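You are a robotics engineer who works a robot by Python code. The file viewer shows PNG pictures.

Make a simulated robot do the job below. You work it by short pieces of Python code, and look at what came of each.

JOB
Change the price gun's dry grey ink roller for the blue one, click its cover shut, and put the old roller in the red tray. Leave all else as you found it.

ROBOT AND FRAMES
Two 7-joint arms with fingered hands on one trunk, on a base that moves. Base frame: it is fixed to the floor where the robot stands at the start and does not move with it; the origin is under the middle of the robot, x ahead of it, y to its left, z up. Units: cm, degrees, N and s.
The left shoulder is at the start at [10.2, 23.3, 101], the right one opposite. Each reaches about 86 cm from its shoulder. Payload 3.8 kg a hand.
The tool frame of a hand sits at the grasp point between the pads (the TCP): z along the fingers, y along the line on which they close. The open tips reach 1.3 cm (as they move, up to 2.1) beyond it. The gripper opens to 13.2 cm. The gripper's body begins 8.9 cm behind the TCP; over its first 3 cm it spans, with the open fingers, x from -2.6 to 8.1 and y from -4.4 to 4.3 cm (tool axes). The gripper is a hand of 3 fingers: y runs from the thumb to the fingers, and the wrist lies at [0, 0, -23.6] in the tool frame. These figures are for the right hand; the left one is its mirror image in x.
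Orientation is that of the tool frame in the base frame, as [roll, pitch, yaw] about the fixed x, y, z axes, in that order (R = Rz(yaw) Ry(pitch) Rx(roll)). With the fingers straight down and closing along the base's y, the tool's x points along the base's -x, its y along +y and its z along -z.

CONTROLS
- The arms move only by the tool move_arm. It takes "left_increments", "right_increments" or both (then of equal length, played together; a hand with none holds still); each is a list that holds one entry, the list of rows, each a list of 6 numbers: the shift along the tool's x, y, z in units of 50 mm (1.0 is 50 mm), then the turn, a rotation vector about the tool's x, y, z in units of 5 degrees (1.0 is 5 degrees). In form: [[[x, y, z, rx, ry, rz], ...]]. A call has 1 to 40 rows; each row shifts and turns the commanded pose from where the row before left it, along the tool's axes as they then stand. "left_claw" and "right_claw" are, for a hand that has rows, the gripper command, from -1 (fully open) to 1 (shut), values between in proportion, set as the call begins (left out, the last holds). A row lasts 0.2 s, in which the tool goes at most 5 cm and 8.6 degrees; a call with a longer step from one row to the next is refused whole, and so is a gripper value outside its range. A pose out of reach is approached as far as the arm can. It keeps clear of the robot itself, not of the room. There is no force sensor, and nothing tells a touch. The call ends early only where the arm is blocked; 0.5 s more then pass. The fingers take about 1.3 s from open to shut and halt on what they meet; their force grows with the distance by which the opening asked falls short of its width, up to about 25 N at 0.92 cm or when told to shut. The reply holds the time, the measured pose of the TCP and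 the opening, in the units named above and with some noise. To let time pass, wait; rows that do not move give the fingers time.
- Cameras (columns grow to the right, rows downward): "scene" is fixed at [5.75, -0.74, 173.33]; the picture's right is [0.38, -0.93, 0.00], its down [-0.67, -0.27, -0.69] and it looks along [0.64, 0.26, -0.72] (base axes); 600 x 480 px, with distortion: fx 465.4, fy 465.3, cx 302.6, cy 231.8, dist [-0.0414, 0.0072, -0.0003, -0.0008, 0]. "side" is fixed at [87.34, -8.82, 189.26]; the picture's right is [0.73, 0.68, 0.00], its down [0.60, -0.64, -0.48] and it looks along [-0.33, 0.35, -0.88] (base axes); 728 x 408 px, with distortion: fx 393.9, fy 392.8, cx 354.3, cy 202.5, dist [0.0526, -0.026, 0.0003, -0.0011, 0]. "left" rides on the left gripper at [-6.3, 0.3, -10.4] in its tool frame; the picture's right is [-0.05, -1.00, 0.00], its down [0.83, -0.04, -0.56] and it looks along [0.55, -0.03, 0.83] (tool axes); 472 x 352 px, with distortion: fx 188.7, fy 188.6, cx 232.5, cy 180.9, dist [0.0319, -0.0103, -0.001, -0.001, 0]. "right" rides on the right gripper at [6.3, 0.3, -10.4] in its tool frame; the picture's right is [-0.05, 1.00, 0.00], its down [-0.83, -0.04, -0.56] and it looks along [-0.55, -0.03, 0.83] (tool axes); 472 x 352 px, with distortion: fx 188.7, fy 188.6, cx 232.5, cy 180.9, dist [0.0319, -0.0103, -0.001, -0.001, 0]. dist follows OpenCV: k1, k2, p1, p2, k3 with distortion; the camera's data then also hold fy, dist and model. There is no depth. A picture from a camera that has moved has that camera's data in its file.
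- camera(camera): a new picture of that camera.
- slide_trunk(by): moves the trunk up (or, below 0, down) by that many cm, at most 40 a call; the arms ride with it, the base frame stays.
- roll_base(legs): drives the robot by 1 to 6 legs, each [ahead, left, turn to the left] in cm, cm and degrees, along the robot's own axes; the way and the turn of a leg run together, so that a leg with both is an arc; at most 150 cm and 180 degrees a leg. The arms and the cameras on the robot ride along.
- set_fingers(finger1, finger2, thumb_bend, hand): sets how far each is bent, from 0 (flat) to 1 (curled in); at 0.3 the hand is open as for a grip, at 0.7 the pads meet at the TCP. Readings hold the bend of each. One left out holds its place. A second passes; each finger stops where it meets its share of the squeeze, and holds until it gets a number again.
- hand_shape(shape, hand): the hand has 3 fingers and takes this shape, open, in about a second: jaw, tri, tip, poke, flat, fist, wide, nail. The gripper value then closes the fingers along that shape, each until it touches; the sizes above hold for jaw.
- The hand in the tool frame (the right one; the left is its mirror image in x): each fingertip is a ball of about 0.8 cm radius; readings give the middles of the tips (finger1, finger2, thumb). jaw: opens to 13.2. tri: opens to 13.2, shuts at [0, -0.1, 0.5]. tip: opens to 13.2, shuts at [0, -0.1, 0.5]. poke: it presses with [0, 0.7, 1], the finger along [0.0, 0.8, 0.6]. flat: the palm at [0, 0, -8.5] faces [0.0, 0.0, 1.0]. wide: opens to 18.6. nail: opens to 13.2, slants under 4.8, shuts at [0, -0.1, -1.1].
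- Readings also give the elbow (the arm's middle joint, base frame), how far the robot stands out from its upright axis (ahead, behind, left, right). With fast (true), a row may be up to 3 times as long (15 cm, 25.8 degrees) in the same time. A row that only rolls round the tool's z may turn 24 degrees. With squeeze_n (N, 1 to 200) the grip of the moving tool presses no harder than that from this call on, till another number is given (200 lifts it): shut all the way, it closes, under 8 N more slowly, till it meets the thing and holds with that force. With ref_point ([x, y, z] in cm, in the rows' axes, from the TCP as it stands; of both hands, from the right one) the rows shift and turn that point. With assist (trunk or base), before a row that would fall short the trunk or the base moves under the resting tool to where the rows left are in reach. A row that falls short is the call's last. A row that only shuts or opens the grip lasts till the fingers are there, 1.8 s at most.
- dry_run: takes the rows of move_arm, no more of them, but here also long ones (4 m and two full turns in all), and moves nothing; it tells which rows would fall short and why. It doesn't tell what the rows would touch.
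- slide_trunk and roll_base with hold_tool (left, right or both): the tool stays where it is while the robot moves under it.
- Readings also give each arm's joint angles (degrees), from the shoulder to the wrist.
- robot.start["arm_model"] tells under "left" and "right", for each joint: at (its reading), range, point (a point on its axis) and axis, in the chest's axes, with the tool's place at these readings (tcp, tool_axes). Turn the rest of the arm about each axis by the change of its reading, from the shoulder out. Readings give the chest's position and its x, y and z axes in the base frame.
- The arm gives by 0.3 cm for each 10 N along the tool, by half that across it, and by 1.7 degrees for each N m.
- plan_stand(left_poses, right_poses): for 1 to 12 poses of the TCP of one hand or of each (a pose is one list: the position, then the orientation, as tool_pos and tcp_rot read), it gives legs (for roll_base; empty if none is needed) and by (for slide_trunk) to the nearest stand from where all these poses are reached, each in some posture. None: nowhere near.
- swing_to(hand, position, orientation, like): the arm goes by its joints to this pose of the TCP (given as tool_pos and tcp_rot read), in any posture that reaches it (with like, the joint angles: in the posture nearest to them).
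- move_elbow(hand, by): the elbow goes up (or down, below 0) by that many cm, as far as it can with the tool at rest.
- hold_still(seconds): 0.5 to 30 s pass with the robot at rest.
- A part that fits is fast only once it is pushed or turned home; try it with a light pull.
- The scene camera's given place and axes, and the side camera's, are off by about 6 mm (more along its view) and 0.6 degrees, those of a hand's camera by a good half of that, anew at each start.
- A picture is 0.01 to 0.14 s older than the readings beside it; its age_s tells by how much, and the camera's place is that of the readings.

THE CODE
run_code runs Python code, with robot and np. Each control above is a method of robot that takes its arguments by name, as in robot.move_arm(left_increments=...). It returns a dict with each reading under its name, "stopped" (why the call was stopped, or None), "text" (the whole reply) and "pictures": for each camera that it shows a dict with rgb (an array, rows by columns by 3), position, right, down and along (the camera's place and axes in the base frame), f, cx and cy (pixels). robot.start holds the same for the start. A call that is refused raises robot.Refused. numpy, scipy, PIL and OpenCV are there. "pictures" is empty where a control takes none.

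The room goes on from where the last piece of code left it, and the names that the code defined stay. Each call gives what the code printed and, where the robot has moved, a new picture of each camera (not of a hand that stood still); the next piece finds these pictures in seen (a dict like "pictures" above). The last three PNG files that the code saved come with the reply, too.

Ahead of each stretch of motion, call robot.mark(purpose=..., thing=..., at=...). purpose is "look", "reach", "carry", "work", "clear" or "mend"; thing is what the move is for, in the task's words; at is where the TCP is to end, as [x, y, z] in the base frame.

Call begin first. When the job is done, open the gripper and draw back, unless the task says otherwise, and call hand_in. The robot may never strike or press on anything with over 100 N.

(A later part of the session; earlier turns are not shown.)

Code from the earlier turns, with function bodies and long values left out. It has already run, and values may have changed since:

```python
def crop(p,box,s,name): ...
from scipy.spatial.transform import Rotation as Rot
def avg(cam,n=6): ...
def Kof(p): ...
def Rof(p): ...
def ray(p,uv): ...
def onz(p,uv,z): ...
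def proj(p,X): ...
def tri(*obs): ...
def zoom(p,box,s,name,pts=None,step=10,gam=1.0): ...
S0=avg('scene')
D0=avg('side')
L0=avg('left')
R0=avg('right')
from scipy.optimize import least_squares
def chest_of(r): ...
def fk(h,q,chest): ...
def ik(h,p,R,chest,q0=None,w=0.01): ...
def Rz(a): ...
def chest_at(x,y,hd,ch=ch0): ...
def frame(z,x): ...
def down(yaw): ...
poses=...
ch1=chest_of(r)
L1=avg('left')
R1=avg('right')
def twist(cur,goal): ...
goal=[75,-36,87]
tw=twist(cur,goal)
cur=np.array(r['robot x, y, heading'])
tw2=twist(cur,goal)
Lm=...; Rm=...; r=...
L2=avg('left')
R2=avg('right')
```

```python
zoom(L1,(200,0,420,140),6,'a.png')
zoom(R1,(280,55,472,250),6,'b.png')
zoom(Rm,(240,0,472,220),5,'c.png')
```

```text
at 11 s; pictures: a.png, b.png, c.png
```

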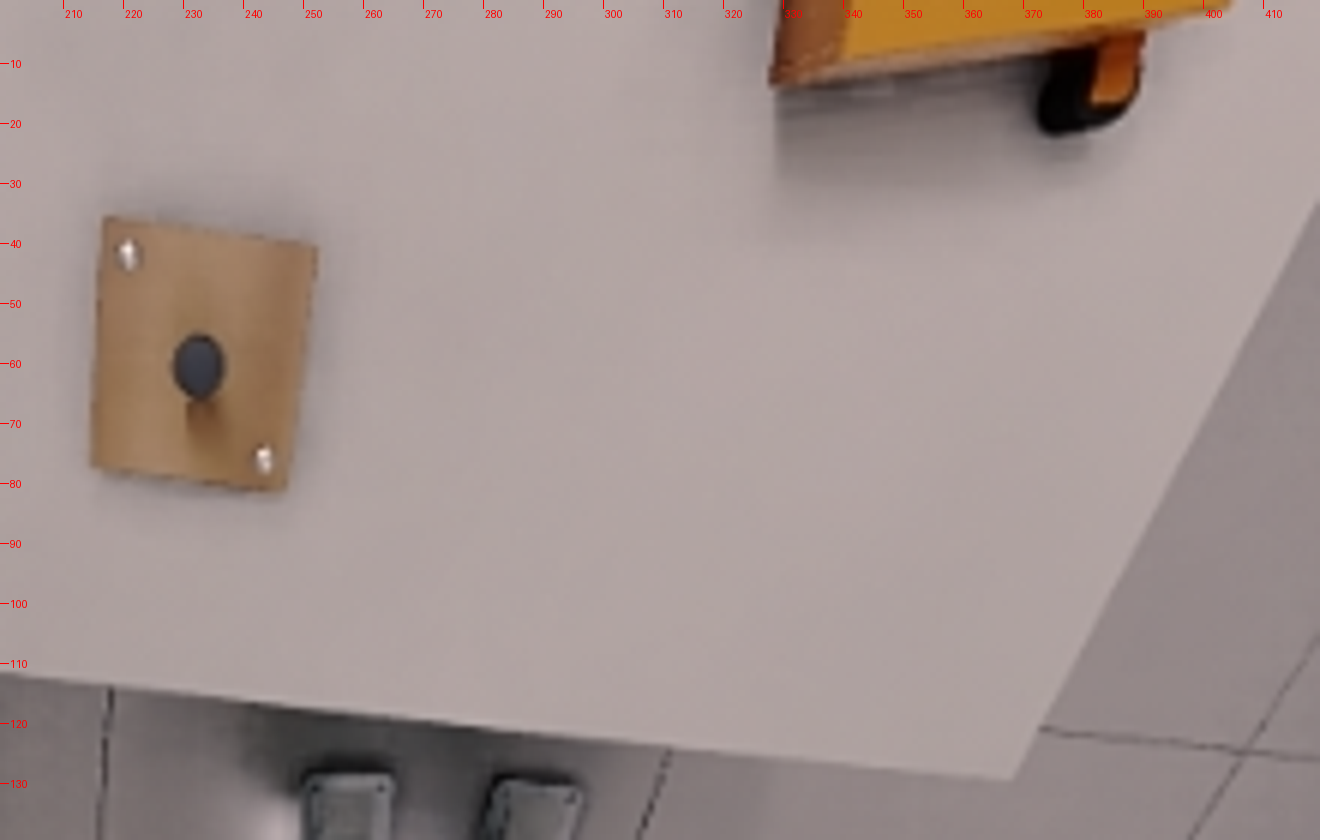

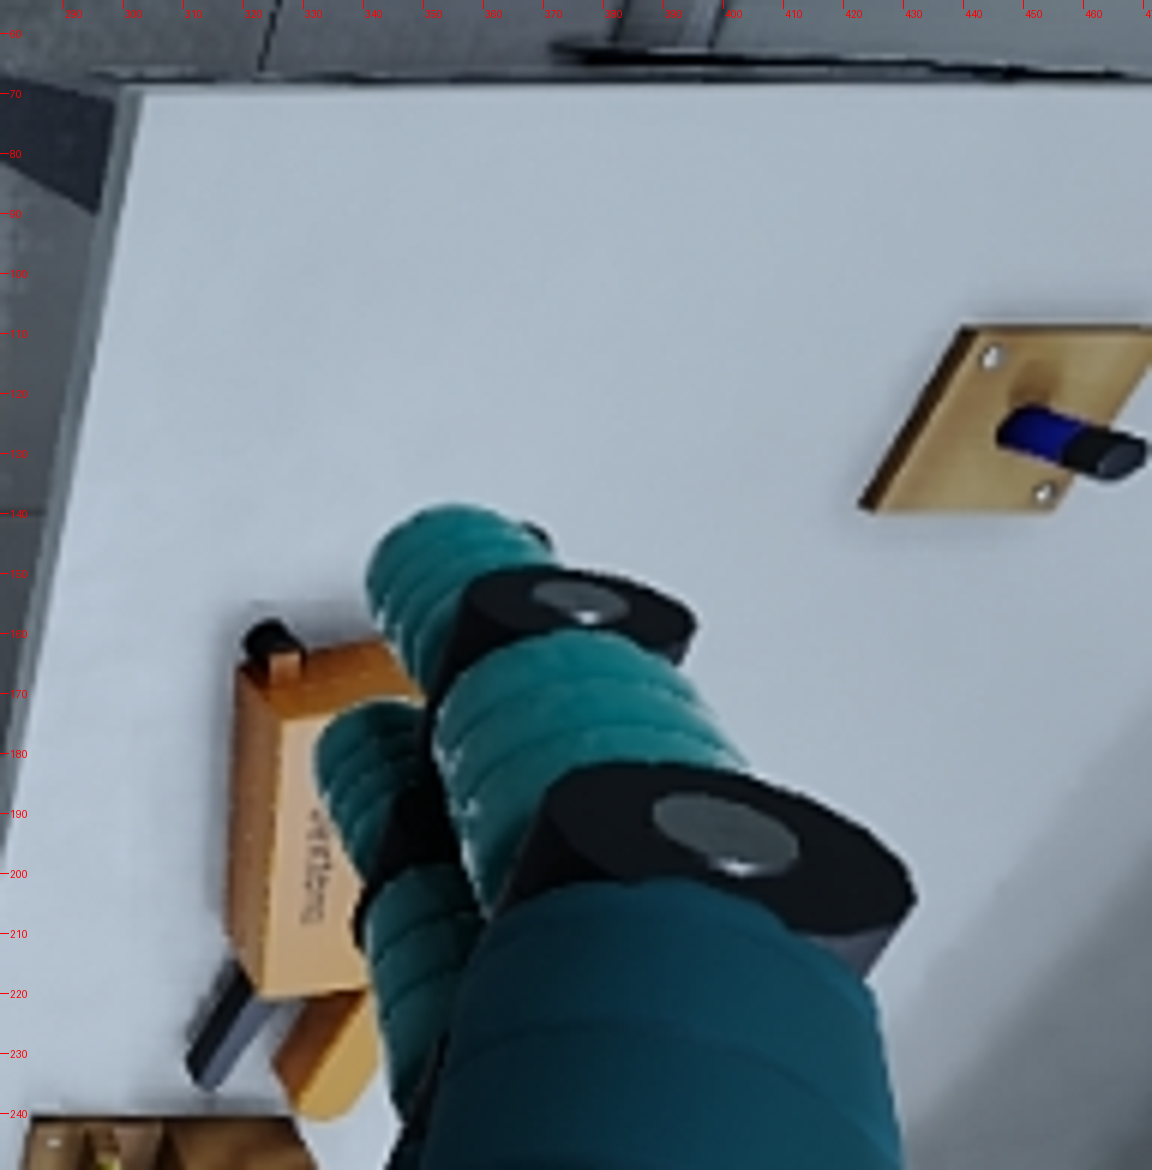

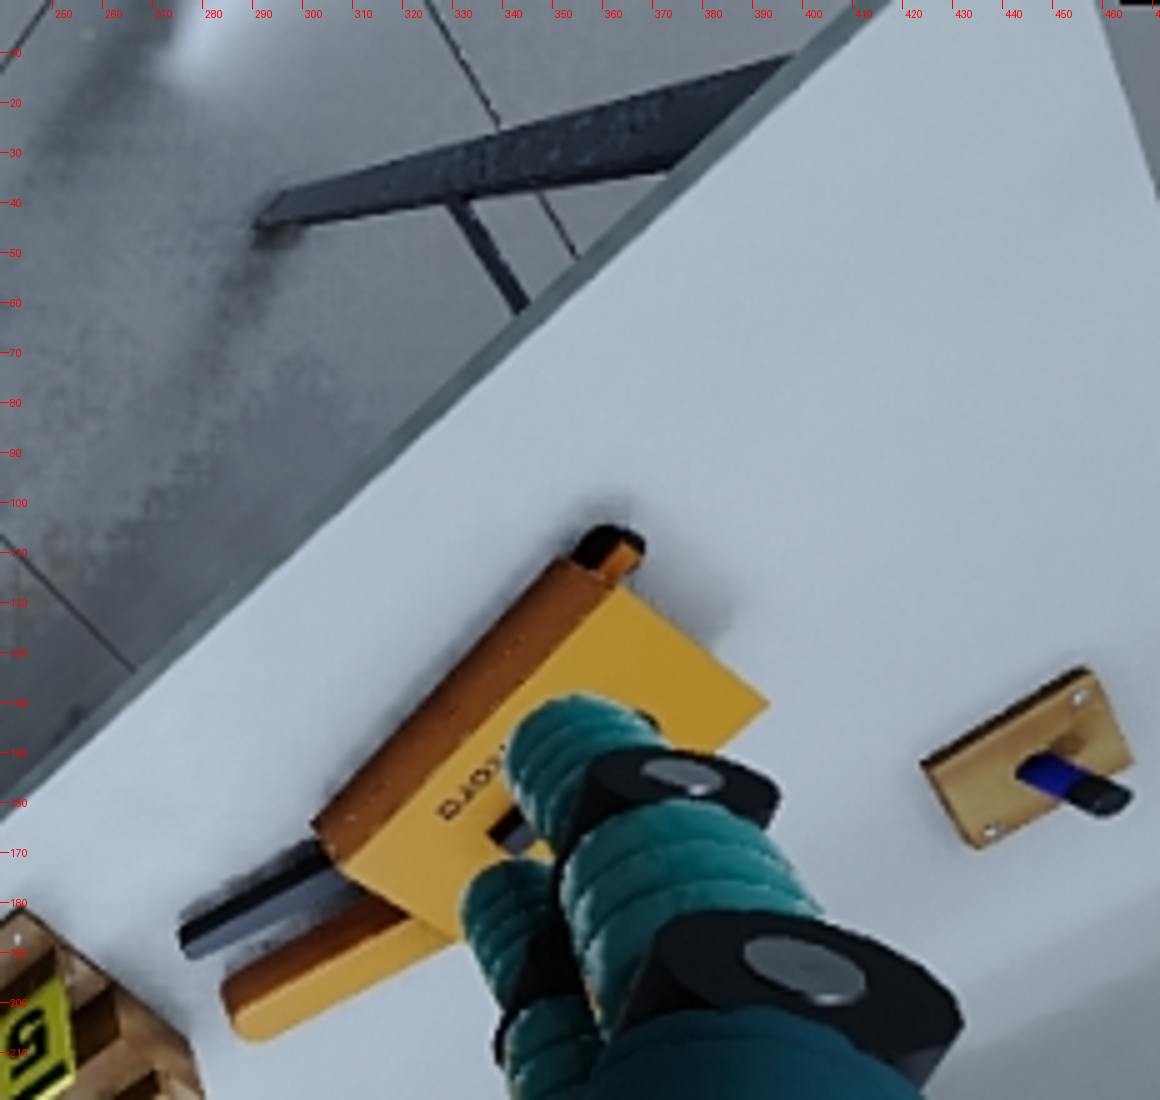

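```python
V={'S0':(S0,'scene'),'D0':(D0,'side'),'L0':(L0,'left'),'L1':(L1,'left'),'Lm':(Lm,'left'),'L2':(L2,'left'),'R0':(R0,'right'),'R1':(R1,'right'),'Rm':(Rm,'right'),'R2':(R2,'right')}
OBS={
'c1':{'S0':(329.8,331.5),'D0':(326,261.3),'L2':(272,70.3),'R2':(431.3,126.7),'Lm':(310.2,56.3),'L1':(340,9.8),'Rm':(393.5,140.3)},
'c2':{'S0':(340.8,282.3),'D0':(367.5,289.3),'L2':(361.5,54.2)},
'c3':{'S0':(377.8,288.5),'D0':(349.3,317),'L2':(350.3,110),'R2':(352.8,100.3),'Lm':(429,5.2),'R1':(323,220.8),'Rm':(307.3,173.3)},
'c4':{'S0':(368.6,339.3),'D0':(307,287.5),'L2':(273.3,122.5),'R2':(447.7,75.2),'Lm':(342.3,92),'L1':(404.5,0.8),'R1':(326,174.2),'Rm':(363.3,116.3)},
'ribfar':{'S0':(356.6,297.7),'D0':(344.7,292),'L2':(330.4,89.6),'R2':(382.3,119.5),'Lm':(387.2,13.5)},
'ribnear':{'S0':(353,315),'D0':(329.5,281.6),'L2':(300.8,95),'R2':(415,111.8),'Lm':(355.2,47.5)},
'blue':{'S0':(256,334.7),'D0':(345,212.7),'L0':(232.4,64.2),'L1':(232.7,60.6),'R1':(466.3,131),'Rm':(462.3,159.8),'R2':(432.8,188.8)},
's1':{'S0':(253.3,330.2),'D0':(355.5,218),'L0':(216.4,39.3),'L1':(220.9,41.8),'R1':(453.3,136.7),'Rm':(438,165.7)},
's2':{'S0':(260.7,353.8),'D0':(334.8,217.8),'L0':(246.6,84.3),'L1':(243.5,75.9),'R1':(444.5,114),'Rm':(455.6,138.8),'Lm':(214,35.8),'R2':(434.6,172.3)},
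'pNR':{'S0':(262,358.3),'D0':(331.5,217.5),'L0':(251.5,91),'L1':(247.2,81.2),'Lm':(213.8,44),'R1':(442,109),'Rm':(457.5,133.5),'R2':(439.5,168.5)},
'pFR':{'S0':(274.5,337),'D0':(345,230.5),'L0':(259.2,37.3),'L1':(252.5,40.3),'Lm':(241.5,13.3),'R1':(425,139.7),'Rm':(424.8,153.5)},
'tab':{'S0':(370,443),'D0':(247,262),'L0':(403,150),'L1':(368.3,129.4),'Lm':(272.3,169.3),'R1':(303.5,69),'R0':(326.3,73.3)},
}
CAL={c:np.zeros(6) for c in ['scene','side','left','right']}
def fix(p,cam,cal=None):
    c=(cal or CAL)[cam]; R=Rof(p); q=dict(p)
    q['position']=np.array(p['position'])+R.T@c[:3]
    R2=Rot.from_rotvec(np.radians(c[3:])).as_matrix()@R
    q['right'],q['down'],q['along']=R2
    return q
def bundle(verbose=True):
    global CAL,PT
    names=list(OBS);cams=list(CAL);vs=list(V)
    X0=np.array([tri(*[(V[v][0],uv) for v,uv in OBS[n].items()])[0] for n in names])
    sig={'scene':[.5,.5,.8,.5,.5,.5],'side':[.5,.5,.8,.5,.5,.5],'left':[.25,.25,.35,.3,.3,.3],'right':[.25,.25,.35,.3,.3,.3]}
    nx=len(names)*3
    def f(x,show=False):
        cal={c:x[nx+6*i:nx+6*i+6] for i,c in enumerate(cams)}
        pv=x[nx+24:].reshape(-1,6)
        res=[]
        for k,v in enumerate(vs):
            ids=[i for i,n in enumerate(names) if v in OBS[n]]
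            if not ids: continue
            c2=dict(cal);c2[V[v][1]]=cal[V[v][1]]+pv[k]
            p=fix(V[v][0],V[v][1],c2)
            e=proj(p,x[:nx].reshape(-1,3)[ids])-np.array([OBS[names[i]][v] for i in ids])
            if show: print(v,np.abs(e).max().round(1),end='; ')
            res.append(e.ravel()/0.45)
        for c in cams: res.append(cal[c]/sig[c])
        res.append((pv/np.array([.03,.03,.03,.07,.07,.07])).ravel())
        return np.concatenate(res)
    s=least_squares(f,np.r_[X0.ravel(),np.zeros(24+6*len(vs))],loss='soft_l1',f_scale=2)
    CAL={c:s.x[nx+6*i:nx+6*i+6] for i,c in enumerate(cams)}
    PT=dict(zip(names,s.x[:nx].reshape(-1,3)))
    sd=np.sqrt(np.diag(np.linalg.inv(s.jac.T@s.jac)))
    if verbose:
        f(s.x,True);print()
        for i,n in enumerate(names): print(n,PT[n].round(2),sd[3*i:3*i+3].round(2))
        for c in cams: print(c,CAL[c].round(2))
bundle()
l2=fix(L2,'left');r2=fix(R2,'right');d0=fix(D0,'side');s0=fix(S0,'scene')
print('hend',tri((l2,(411.5,77.5)),(r2,(292.5,132)),(d0,(388.3,329.5)),(s0,(366.5,258))))
for z in (86.8,87.2):
  print(z,[onz(l2,uv,z).round(1) for uv in [(362,56),(358.5,74),(412,69),(403,84)]],[onz(r2,uv,z).round(1) for uv in [(345,129),(345,142),(297,125.5),(295,138)]])
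```

```text
S0 0.6; D0 0.9; L0 0.4; L1 0.6; Lm 0.5; L2 0.4; R0 0.1; R1 0.6; Rm 0.6; R2 0.4; 
c1 [55.9  13.59 86.92] [0.06 0.06 0.31]
c2 [69.33 15.61 86.94] [0.13 0.09 0.36]
c3 [70.68  7.33 86.87] [0.1  0.1  0.31]
c4 [57.18  5.28 86.9 ] [0.07 0.09 0.31]
ribfar [65.65 10.82 87.95] [0.08 0.08 0.31]
ribnear [60.9  10.13 88.09] [0.07 0.08 0.31]
blue [49.33 28.   86.92] [0.07 0.07 0.33]
s1 [51.66 30.05 83.66] [0.07 0.08 0.36]
s2 [47.07 25.98 83.61] [0.08 0.07 0.35]
pNR [46.26 25.26 83.41] [0.08 0.07 0.35]
pFR [52.11 24.95 83.44] [0.06 0.06 0.35]
tab [38.36 -1.04 82.66] [0.12 0.13 0.32]
scene [-0.05  0.2  -0.8   0.38  0.15  0.01]
side [ 0.06 -0.24  0.3   0.2  -0.05 -0.  ]
left [ 0.07 -0.17  0.08  0.15  0.18  0.13]
right [ 0.04  0.11 -0.11 -0.05 -0.06 -0.11]
hend (array([79.85, 12.22, 85.44]), [0.07, 0.02, 0.25, 0.3])
86.8 [array([69.7, 15.3, 86.8]), array([70. , 12.9, 86.8]), array([78.2, 13.5, 86.8]), array([77.9, 11.4, 86.8])] [array([70.9, 12.2, 86.8]), array([70.3, 14.8, 86.8]), array([79.5, 10.6, 86.8]), array([79.7, 12.9, 86.8])]
87.2 [array([69.4, 15.3, 87.2]), array([69.8, 12.9, 87.2]), array([77.9, 13.5, 87.2]), array([77.6, 11.4, 87.2])] [array([71.1, 12.1, 87.2]), array([70.5, 14.6, 87.2]), array([79.6, 10.4, 87.2]), array([79.8, 12.7, 87.2])]
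at 11 s; pictures: none, as the robot has not moved
```

```python
def pose(r,h): return np.array(r[h+'_tool_pos']),Rot.from_euler('xyz',r[h+'_tcp_rot'],degrees=True).as_matrix()
def ballpts(p,c,rad=0.8,n=16):
    d=c-p['position'];D=np.linalg.norm(d);d/=D;a=np.cross(d,[0.3,0.5,0.8]);a/=np.linalg.norm(a);b=np.cross(d,a)
    rr=rad*np.sqrt(1-(rad/D)**2)
    return proj(p,[c-d*rad**2/D+rr*(np.cos(t)*a+np.sin(t)*b) for t in np.linspace(0,2*np.pi,n,endpoint=False)])
def tips(r,h):
    p,R=pose(r,h);return [p+R@np.array(t) for t in r[h+'_fingertips']]
zoom(l2,(60,120,420,240),4,'a.png',pts=np.vstack([ballpts(l2,c) for c in tips(r,'left')]))
zoom(r2,(70,120,430,240),4,'b.png',pts=np.vstack([ballpts(r2,c) for c in tips(r,'right')]))
```

```text
at 11 s; pictures: a.png, b.png
```

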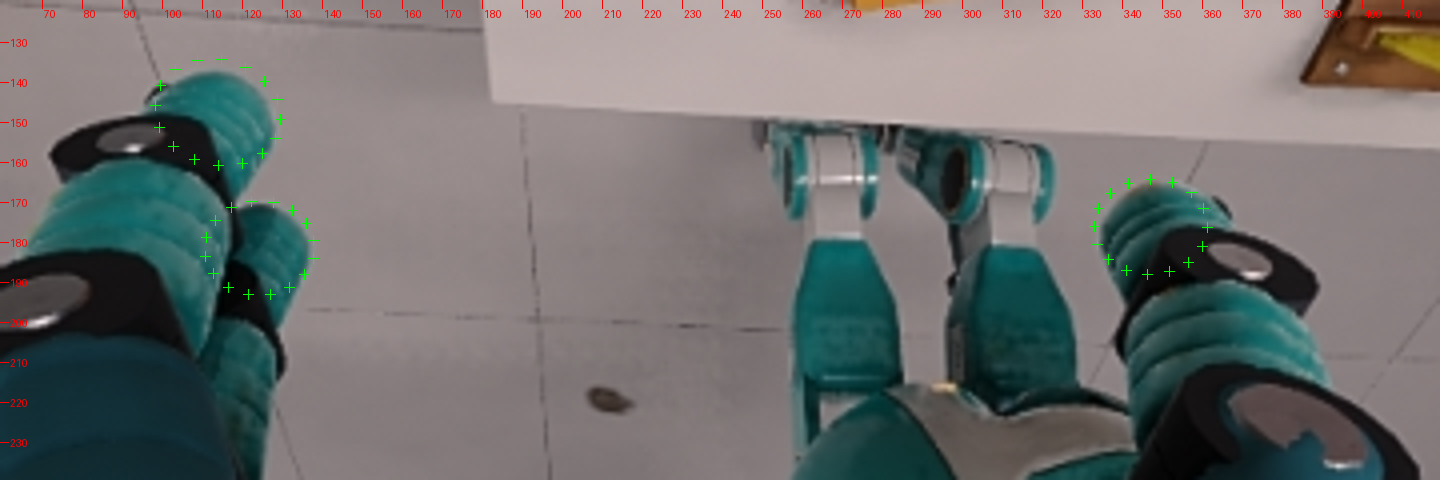

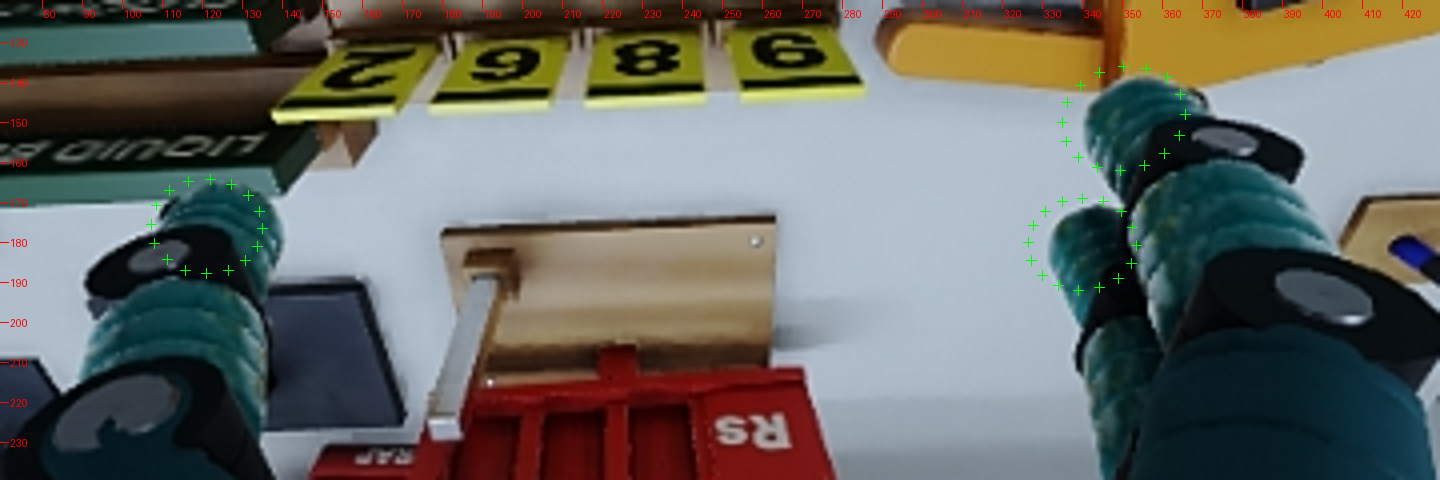

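```python
TIPOBS=[]
for v,h,p,off in [('L2','left',l2,(0,.5)),('R2','right',r2,(5.2,1.0))]:
    for c in tips(r,h): TIPOBS.append((v,c,proj(p,c)[0]+off))
def bundle(verbose=True):
    global CAL,PT
    names=list(OBS);cams=list(CAL);vs=list(V)
    X0=np.array([tri(*[(V[v][0],uv) for v,uv in OBS[n].items()])[0] for n in names])
    sig={'scene':[.5,.5,.8,.5,.5,.5],'side':[.5,.5,.8,.5,.5,.5],'left':[.25,.25,.35,.3,.3,.3],'right':[.25,.25,.35,.3,.3,.3]}
    nx=len(names)*3
    def f(x,show=False):
        cal={c:x[nx+6*i:nx+6*i+6] for i,c in enumerate(cams)}
        pv=x[nx+24:].reshape(-1,6)
        res=[]
        for k,v in enumerate(vs):
            ids=[i for i,n in enumerate(names) if v in OBS[n]]
            if not ids: continue
            c2=dict(cal);c2[V[v][1]]=cal[V[v][1]]+pv[k]
            p=fix(V[v][0],V[v][1],c2)
            e=proj(p,x[:nx].reshape(-1,3)[ids])-np.array([OBS[names[i]][v] for i in ids])
            if show: print(v,np.abs(e).max().round(1),end='; ')
            res.append(e.ravel()/0.45)
        for v,c,uv in TIPOBS:
            e=proj(fix(V[v][0],V[v][1],cal),c)[0]-uv
            if show: print('tip',e.round(1),end='; ')
            res.append(e/1.5)
        for c in cams: res.append(cal[c]/sig[c])
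        res.append((pv/np.array([.03,.03,.03,.07,.07,.07])).ravel())
        return np.concatenate(res)
    s=least_squares(f,np.r_[X0.ravel(),np.zeros(24+6*len(vs))],loss='soft_l1',f_scale=2)
    CAL={c:s.x[nx+6*i:nx+6*i+6] for i,c in enumerate(cams)}
    PT=dict(zip(names,s.x[:nx].reshape(-1,3)))
    sd=np.sqrt(np.diag(np.linalg.inv(s.jac.T@s.jac)))
    if verbose:
        f(s.x,True);print()
        for i,n in enumerate(names): print(n,PT[n].round(2),sd[3*i:3*i+3].round(2))
        for c in cams: print(c,CAL[c].round(2))
bundle()
F={v:fix(*V[v]) for v in V}
zoom(Rm,(265,150,345,220),14,'a.png',step=5,gam=.7)
zoom(R2,(240,70,365,150),10,'b.png',step=5,gam=.7)
zoom(L2,(380,55,472,150),10,'c.png',step=5,gam=.7)
```

```text
S0 0.6; D0 0.9; L0 0.4; L1 0.6; Lm 0.5; L2 0.4; R0 0.1; R1 0.6; Rm 0.6; R2 0.4; tip [-0.1 -0.2]; tip [-0.1 -0.2]; tip [ 0.4 -0. ]; tip [-0.2  0.2]; tip [-0.7  0.1]; tip [-0.6 -0. ]; 
c1 [55.92 13.53 86.63] [0.05 0.05 0.15]
c2 [69.44 15.58 86.66] [0.11 0.08 0.23]
c3 [70.81  7.24 86.57] [0.07 0.07 0.14]
c4 [57.22  5.16 86.61] [0.06 0.06 0.13]
ribfar [65.74 10.76 87.67] [0.06 0.06 0.14]
ribnear [60.96 10.06 87.81] [0.06 0.06 0.14]
blue [49.3  28.02 86.64] [0.06 0.06 0.18]
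s1 [51.64 30.1  83.36] [0.06 0.07 0.21]
s2 [47.01 25.99 83.31] [0.06 0.06 0.19]
pNR [46.2  25.27 83.11] [0.06 0.06 0.19]
pFR [52.09 24.96 83.14] [0.05 0.06 0.19]
tab [38.27 -1.23 82.38] [0.07 0.08 0.15]
scene [-0.01  0.19 -1.24  0.42  0.17  0.06]
side [ 0.1  -0.2  -0.14  0.22 -0.03  0.05]
left [ 0.05 -0.21  0.1   0.24  0.17  0.18]
right [-0.28  0.05 -0.11 -0.11 -0.11 -0.07]
at 11 s; pictures: a.png, b.png, c.png
```

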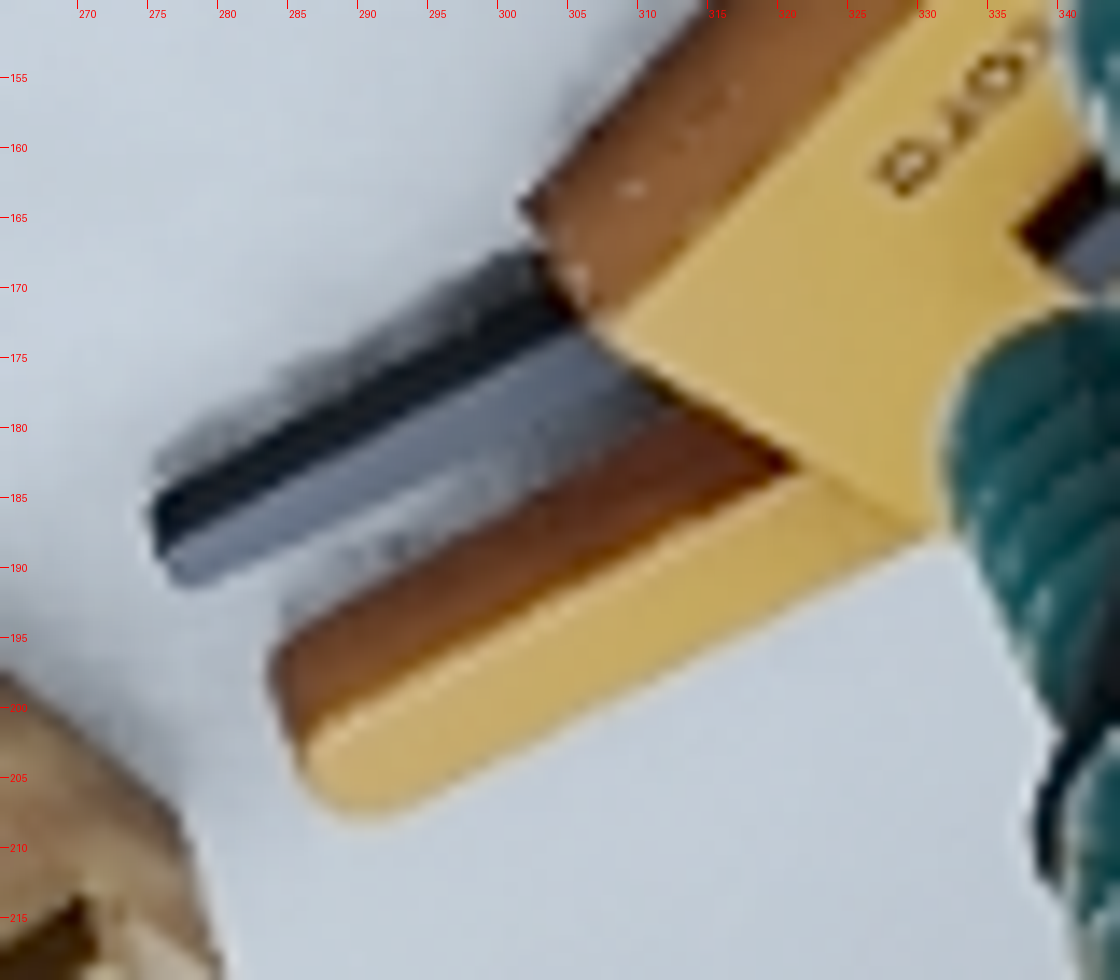

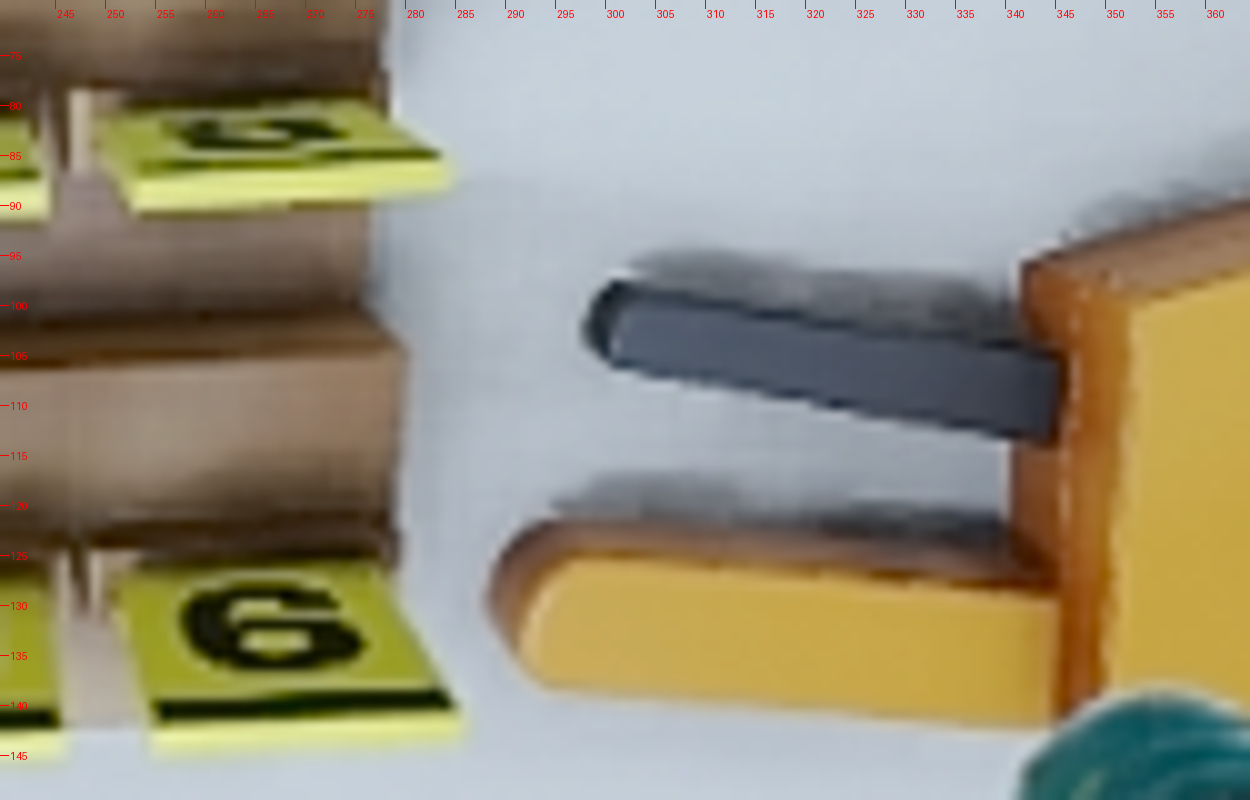

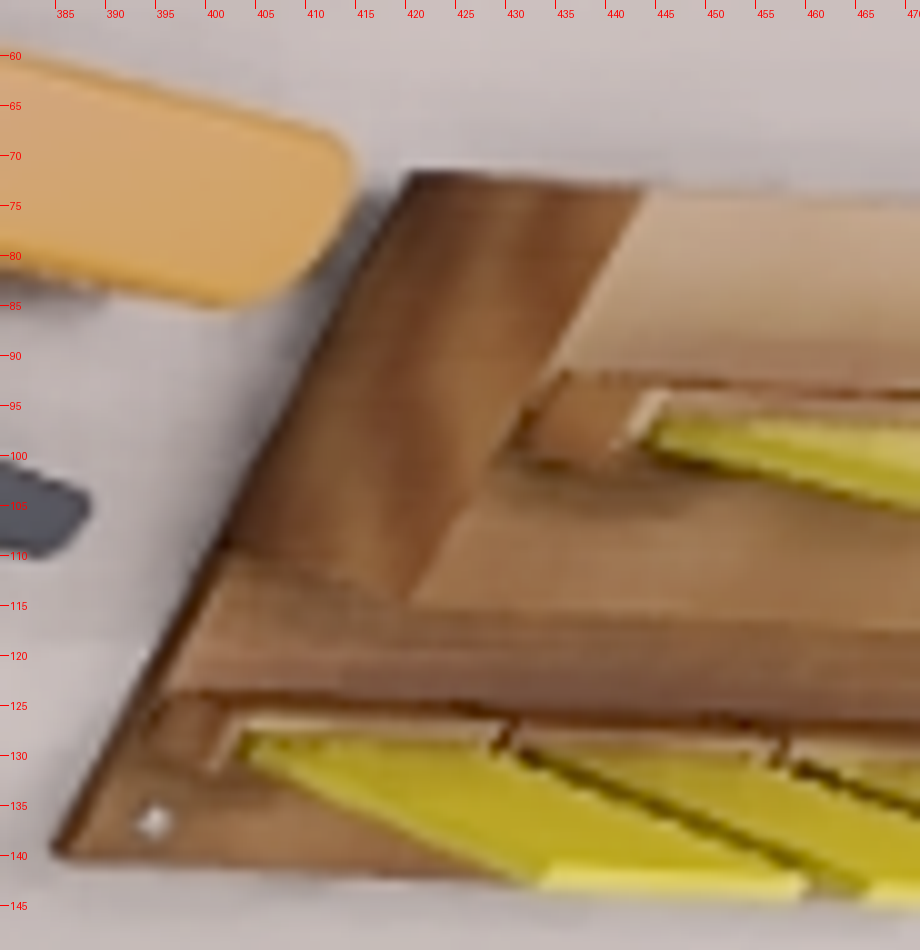

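```python
def T(**o): return tri(*[(F[v],uv) for v,uv in o.items()])
print('card',T(R2=(285.3,141.8),S0=(387.5,222),D0=(398.5,340)))
print('card2',T(R2=(284.5,86.5),L2=(433.5,142)))
print('body bottom c3',T(R2=(341.7,95.8),Rm=(301.5,164),R1=(317,212)))
for z in (84.9,85.2,85.5):
    print(z,'far edge',[onz(F[v],uv,z)[:2].round(2) for v,uv in [('R2',(345,142)),('R2',(298,138.6)),('Rm',(330,188.2)),('Rm',(295,207)),('L2',(365,56.7)),('L2',(410,68))]])
    print(z,'near edge',[onz(F[v],uv,z)[:2].round(2) for v,uv in [('R2',(345,129)),('R2',(298,125.3)),('Rm',(321,183.5)),('Rm',(289,200.3)),('L2',(360,74.5)),('L2',(400,84))]])
for z in (82.5,83,83.5):
    print(z,'near bottom',[onz(F[v],uv,z)[:2].round(2) for v,uv in [('R2',(340,124.5)),('R2',(298,121.5)),('Rm',(313,179.3)),('Rm',(286,194.7))]])
```

```text
card (array([83.9 ,  9.61, 95.44]), [0.04, 0.11, 0.14])
card2 (array([83.45,  3.15, 91.65]), [0.03, 0.03])
body bottom c3 (array([70.91,  7.04, 83.11]), [0.2, 0.39, 0.27])
84.9 far edge [array([69.52, 15.5 ]), array([78.8 , 13.74]), array([70.11, 15.75]), array([79.06, 14.09]), array([71.19, 15.16]), array([79.3 , 13.51])]
84.9 near edge [array([70.11, 12.81]), array([79.03, 11.07]), array([70.65, 13.05]), array([78.6 , 11.29]), array([71.35, 12.65]), array([78.83, 11.13])]
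85.2 far edge [array([69.7 , 15.36]), array([78.89, 13.61]), array([70.07, 15.46]), array([78.94, 13.82]), array([71.02, 15.17]), array([79.06, 13.53])]
85.2 near edge [array([70.28, 12.69]), array([79.12, 10.97]), array([70.6 , 12.79]), array([78.48, 11.05]), array([71.17, 12.68]), array([78.59, 11.17])]
85.5 far edge [array([69.87, 15.22]), array([78.99, 13.49]), array([70.02, 15.18]), array([78.82, 13.55]), array([70.85, 15.18]), array([78.82, 13.55])]
85.5 near edge [array([70.44, 12.57]), array([79.21, 10.87]), array([70.55, 12.52]), array([78.37, 10.8 ]), array([71. , 12.7]), array([78.36, 11.2 ])]
82.5 near bottom [array([69.96, 12.69]), array([78.35, 11.13]), array([71.52, 12.65]), array([78.79, 11.27])]
83 near bottom [array([70.22, 12.51]), array([78.5 , 10.97]), array([71.44, 12.25]), array([78.61, 10.89])]
83.5 near bottom [array([70.49, 12.33]), array([78.66, 10.81]), array([71.35, 11.84]), array([78.43, 10.5 ])]
at 11 s; pictures: none, as the robot has not moved
```

```python
from scipy.interpolate import PchipInterpolator, CubicSpline
from scipy.spatial.transform import Slerp
CMD={h:pose(r,h) for h in ('left','right')}
def path(h,wps,n,ease=True,rot_end=1.0):
    p0,R0_=CMD[h]
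    Ps=np.array([p0]+[np.array(w[0],float) for w in wps]);Rs=[R0_]
    for w in wps: Rs.append(Rs[-1] if w[1] is None else w[1])
    d=[max(np.linalg.norm(Ps[i+1]-Ps[i]),0.35*np.degrees(Rot.from_matrix(Rs[i].T@Rs[i+1]).magnitude()),1e-4) for i in range(len(wps))]
    s=np.r_[0,np.cumsum(d)];s/=s[-1]
    t=np.arange(1,n+1)/n
    if ease: t=0.35*t+0.65*(1-np.cos(np.pi*t))/2
    t=np.clip(t,0,1)
    P=PchipInterpolator(s,Ps)(t);RR=Slerp(s,Rot.from_matrix(Rs))(t).as_matrix()
    return list(zip(P,RR))
def rows_of(h,ps):
    p,R=CMD[h];out=[]
    for q,Q in ps:
        out.append(np.r_[R.T@(q-p)/5,np.degrees(Rot.from_matrix(R.T@Q).as_rotvec())/5].tolist());p,R=q,Q
    return out
def claw(w): return float(np.clip(1-w/6.6,-1,1))
def show(r,hs=('left','right')):
    for h in hs:
        p,R=pose(r,h)
        print(h,p,r[h+'_tcp_rot'],'err',(p-CMD[h][0]).round(2),np.degrees(Rot.from_matrix(R@CMD[h][1].T).as_rotvec()).round(1),'w',r[h+'_grip_width'],r[h+'_fingertips'],'elbow',r[h+'_elbow'],'q',r[h+'_joint angles'])
    print('t',r['clock'],'stopped',r['stopped'])
def go(left=None,right=None,lw=None,rw=None,dry=False,**kw):
    global r
    a={};n=max(len(x) for x in (left,right) if x is not None)
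    for h,ps,w in (('left',left,lw),('right',right,rw)):
        if ps is None: continue
        rows=rows_of(h,ps);rows+=[[0.]*6]*(n-len(rows));a[h+'_increments']=[rows]
        A=np.array(rows)
        if dry: print(h,'max step',(np.linalg.norm(A[:,:3],axis=1).max()*5).round(2),(np.linalg.norm(A[:,3:],axis=1).max()*5).round(2))
        if w is not None and not dry: a[h+'_claw']=claw(w)
    if dry: print(robot.dry_run(**a)['text']);return
    r=robot.move_arm(**a,**kw)
    for h,ps in (('left',left),('right',right)):
        if ps is not None: CMD[h]=ps[-1]
    show(r,[h for h,ps in (('left',left),('right',right)) if ps is not None])
    return r
def stay(h,n): return [CMD[h]]*n
ex=(PT['c2']-PT['c1']+PT['c3']-PT['c4']);GY=np.degrees(np.arctan2(ex[1],ex[0]));GC=np.mean([PT[k] for k in ('c1','c2','c3','c4')],0);print(GY,GC,(PT['ribfar']+PT['ribnear'])/2)
t=np.radians(22)
RH=Rz(4)@frame([-np.sin(t),0,-np.cos(t)],[0,-1,0])
pl=path('left',[([63.35,10.4,92.5],down(GY))],20)
Rmid=Slerp([0,1],Rot.from_matrix([CMD['right'][1],RH]))(0.6).as_matrix()
pr=path('right',[([78,11.5,102],Rmid),([73.7,13.15,90],RH)],20)
go(pl,pr,dry=True)
ch=chest_of(r)
print(ik('right',*pr[-1],ch,r['right_joint angles']))
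```

```text
8.643314514750525 [63.34755439 10.3792168  86.61980971] [63.35166077 10.40885419 87.73893902]
left max step 1.63 6.95
right max step 1.87 1.71
every row is in reach
left fingertips at the last pose, as now bent (base frame): [[63.3, 3.0, 92.0], [65.7, 3.4, 92.0], [62.2, 17.9, 92.1]]
right fingertips at the last pose, as now bent (base frame): [[66.9, 11.4, 92.4], [66.7, 13.8, 92.4], [80.6, 13.5, 86.9]]
(array([ 98.29362815,  40.96401915, -58.02716729,  95.65793391,
        91.44435603, -81.16026688, -23.20144664]), np.float64(0.0001092373907273006), array([[ 92.663115  , -31.60286   , 109.197556  ],
       [ 99.01856428, -29.19256196, 110.42544578],
       [102.84051506, -20.42313224, 109.0509652 ],
       [109.14020815,   1.28617315, 106.38394986],
       [101.23927148,   7.17712106, 107.90941583],
       [ 82.530079  ,  13.77150466, 111.91293191],
       [ 80.47388363,  13.62944658, 106.80950683]]))
at 11 s; pictures: scene, side
```

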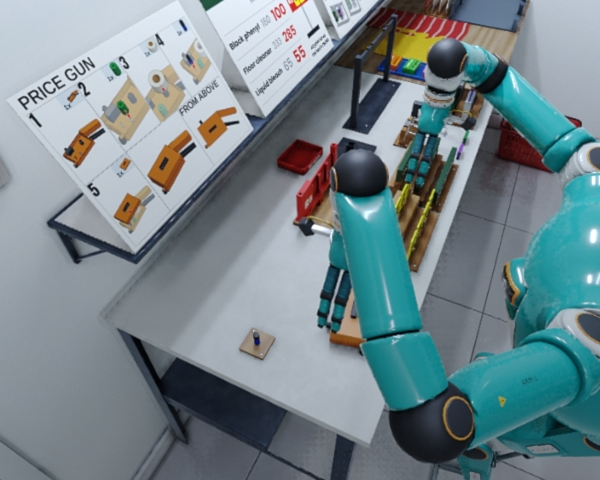

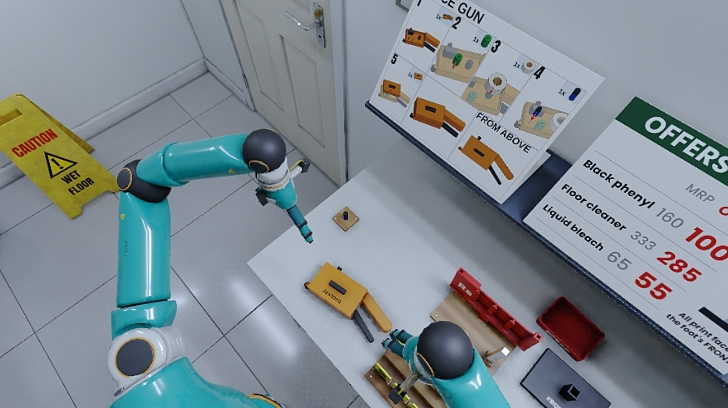

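```python
robot.mark(purpose='reach',thing="price gun's cover and handle",at=[63.35,10.4,92.5])
go(pl,pr,lw=3.0,rw=0)
L3=avg('left',4);R3=avg('right',4);r3=r
zoom(L3,(60,0,420,300),3,'a.png');zoom(R3,(130,20,472,300),3,'b.png')
```

```text
left [63.37 10.51 92.49] [179.7, -0.1, 8.6] err [ 0.02  0.11 -0.01] [-0.3 -0.1 -0. ] w 3.0 [[-1.16, 2.34, 0.51], [1.21, 2.31, 0.48], [0.03, -2.38, 0.46]] elbow [35.53, -0.01, 118.49] q [117.6, 66.0, -82.6, 113.0, -77.6, 83.9, 83.5]
right [73.97 12.98 90.08] [158.0, -0.2, -86.0] err [ 0.27 -0.17  0.08] [-0.2 -0.   0. ] w 2.11 [[1.17, 1.64, 0.55], [-1.15, 1.62, 0.59], [0.01, -2.39, 0.47]] elbow [109.84, 1.14, 108.97] q [102.7, 43.6, -64.9, 96.1, 96.0, -75.8, -23.6]
t 15.0 stopped None
at 15 s; pictures: scene, right, left, side, a.png, b.png
```

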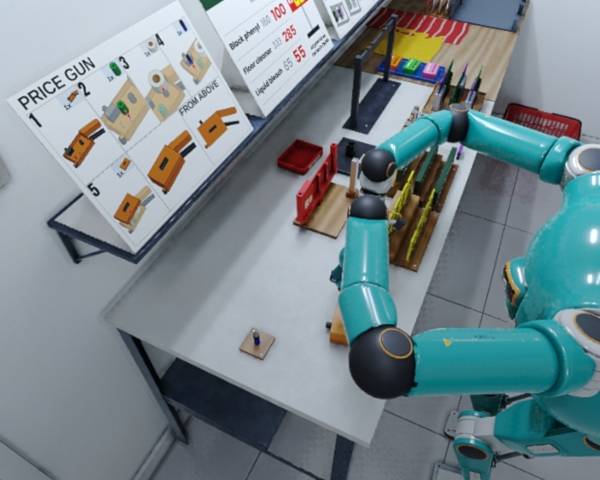

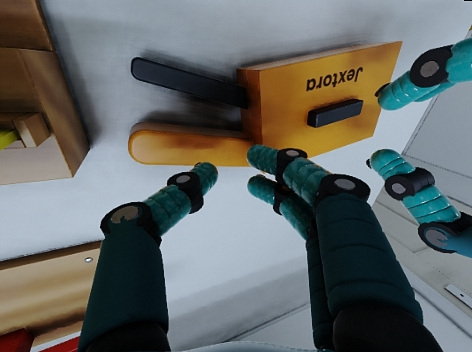

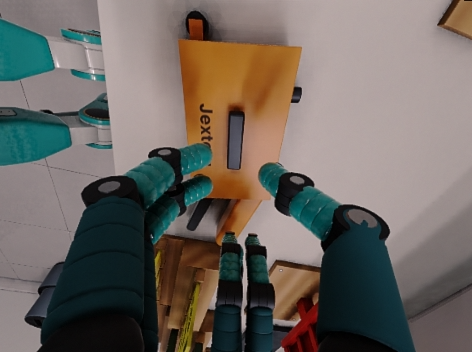

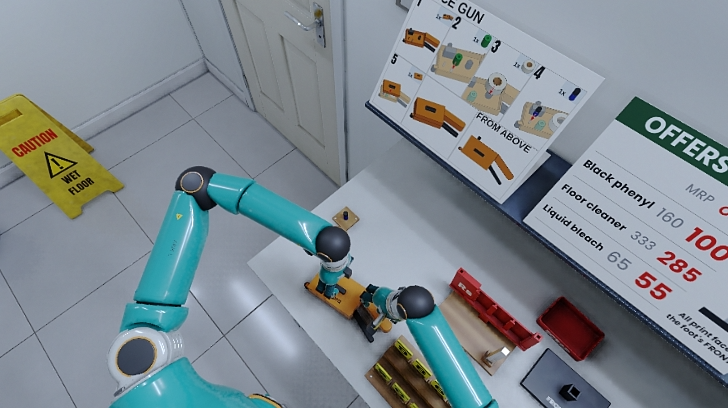

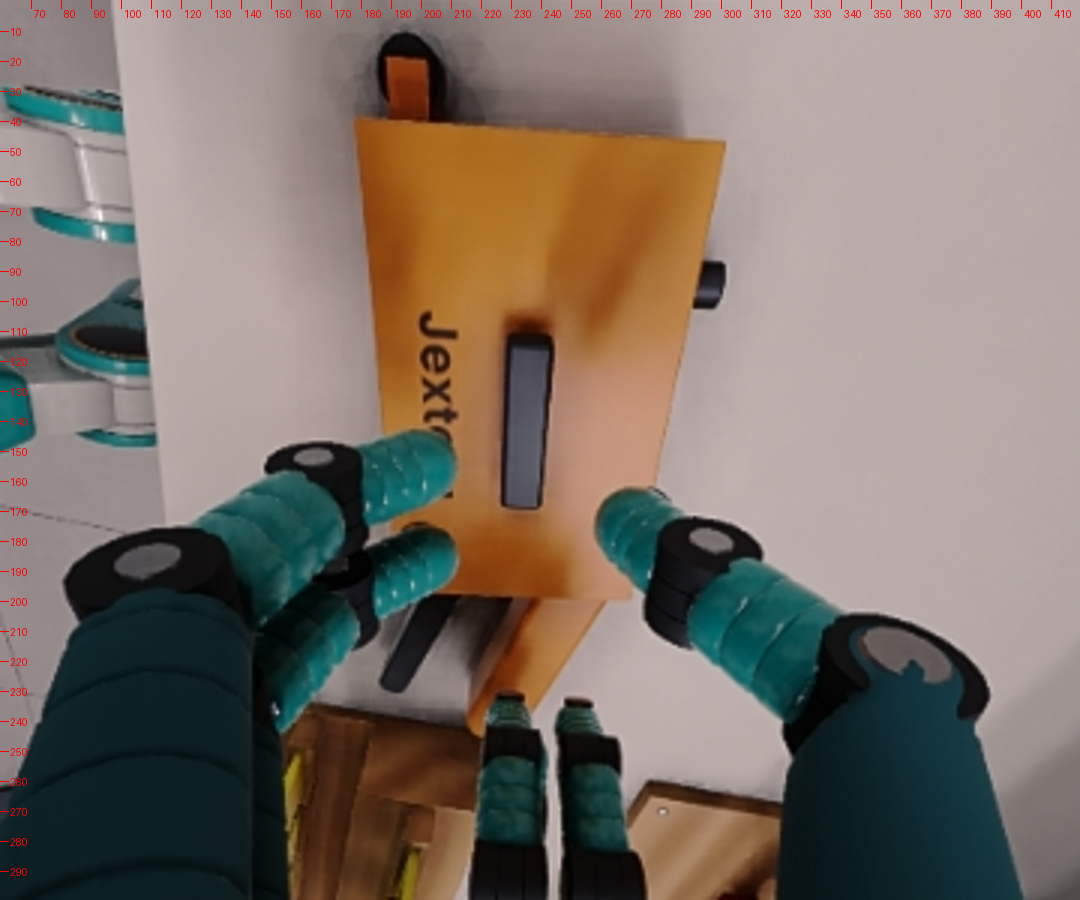

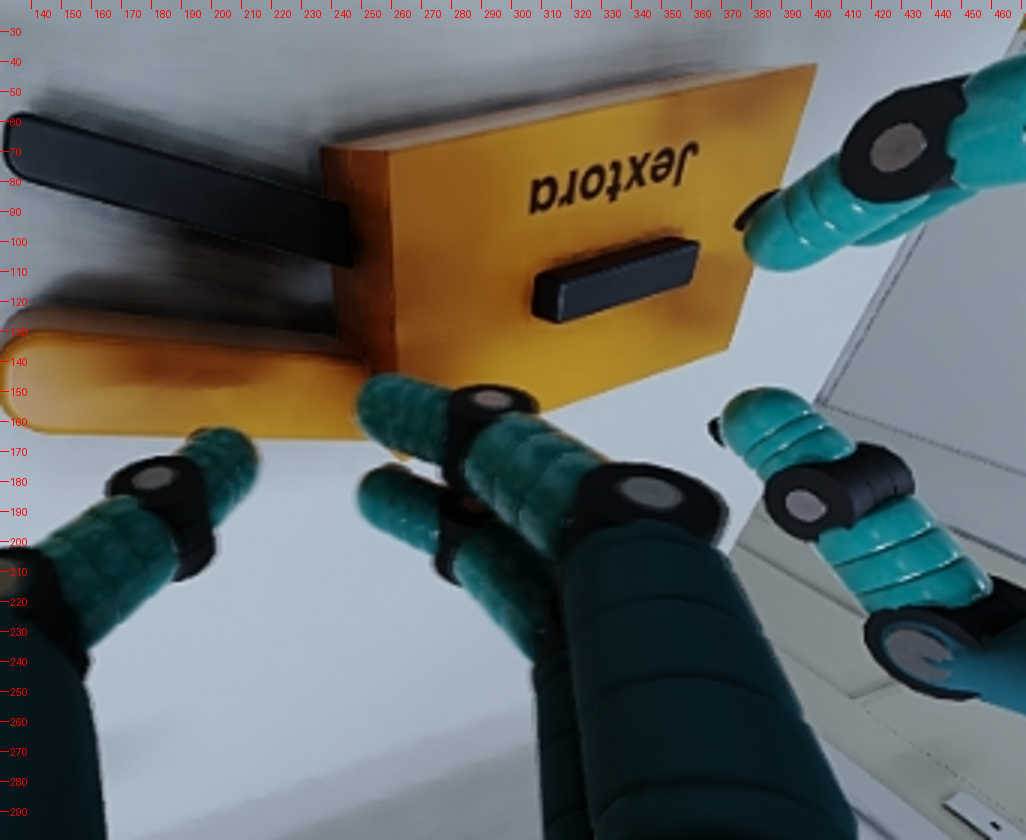

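```python
r=robot.hold_still(seconds=0.5);show(r);print(r['right_bend'],r['left_bend'])
L3=avg('left',4);R3=avg('right',4);r3=r
zoom(L3,(165,25,315,215),6,'a.png');zoom(R3,(225,30,425,180),6,'b.png')
```

```text
left [63.35 10.51 92.5 ] [179.7, -0.1, 8.5] err [0.   0.11 0.  ] [-0.3 -0.1 -0.1] w 3.0 [[-1.16, 2.34, 0.51], [1.21, 2.31, 0.48], [0.03, -2.38, 0.46]] elbow [35.53, -0.01, 118.49] q [117.6, 66.1, -82.5, 113.0, -77.6, 83.9, 83.4]
right [73.95 13.01 90.1 ] [158.0, -0.2, -86.0] err [ 0.25 -0.14  0.1 ] [-0.2 -0.   0. ] w 0.0 [[1.21, 0.45, 0.51], [-1.24, 0.43, 0.5], [0.04, -0.88, 0.46]] elbow [109.84, 1.14, 108.97] q [102.8, 43.6, -64.9, 96.0, 96.0, -75.8, -23.6]
t 15.9 stopped None
[0.71, 0.71, 0.7] [0.61, 0.61, 0.61]
at 16 s; pictures: scene, right, side, a.png, b.png
```

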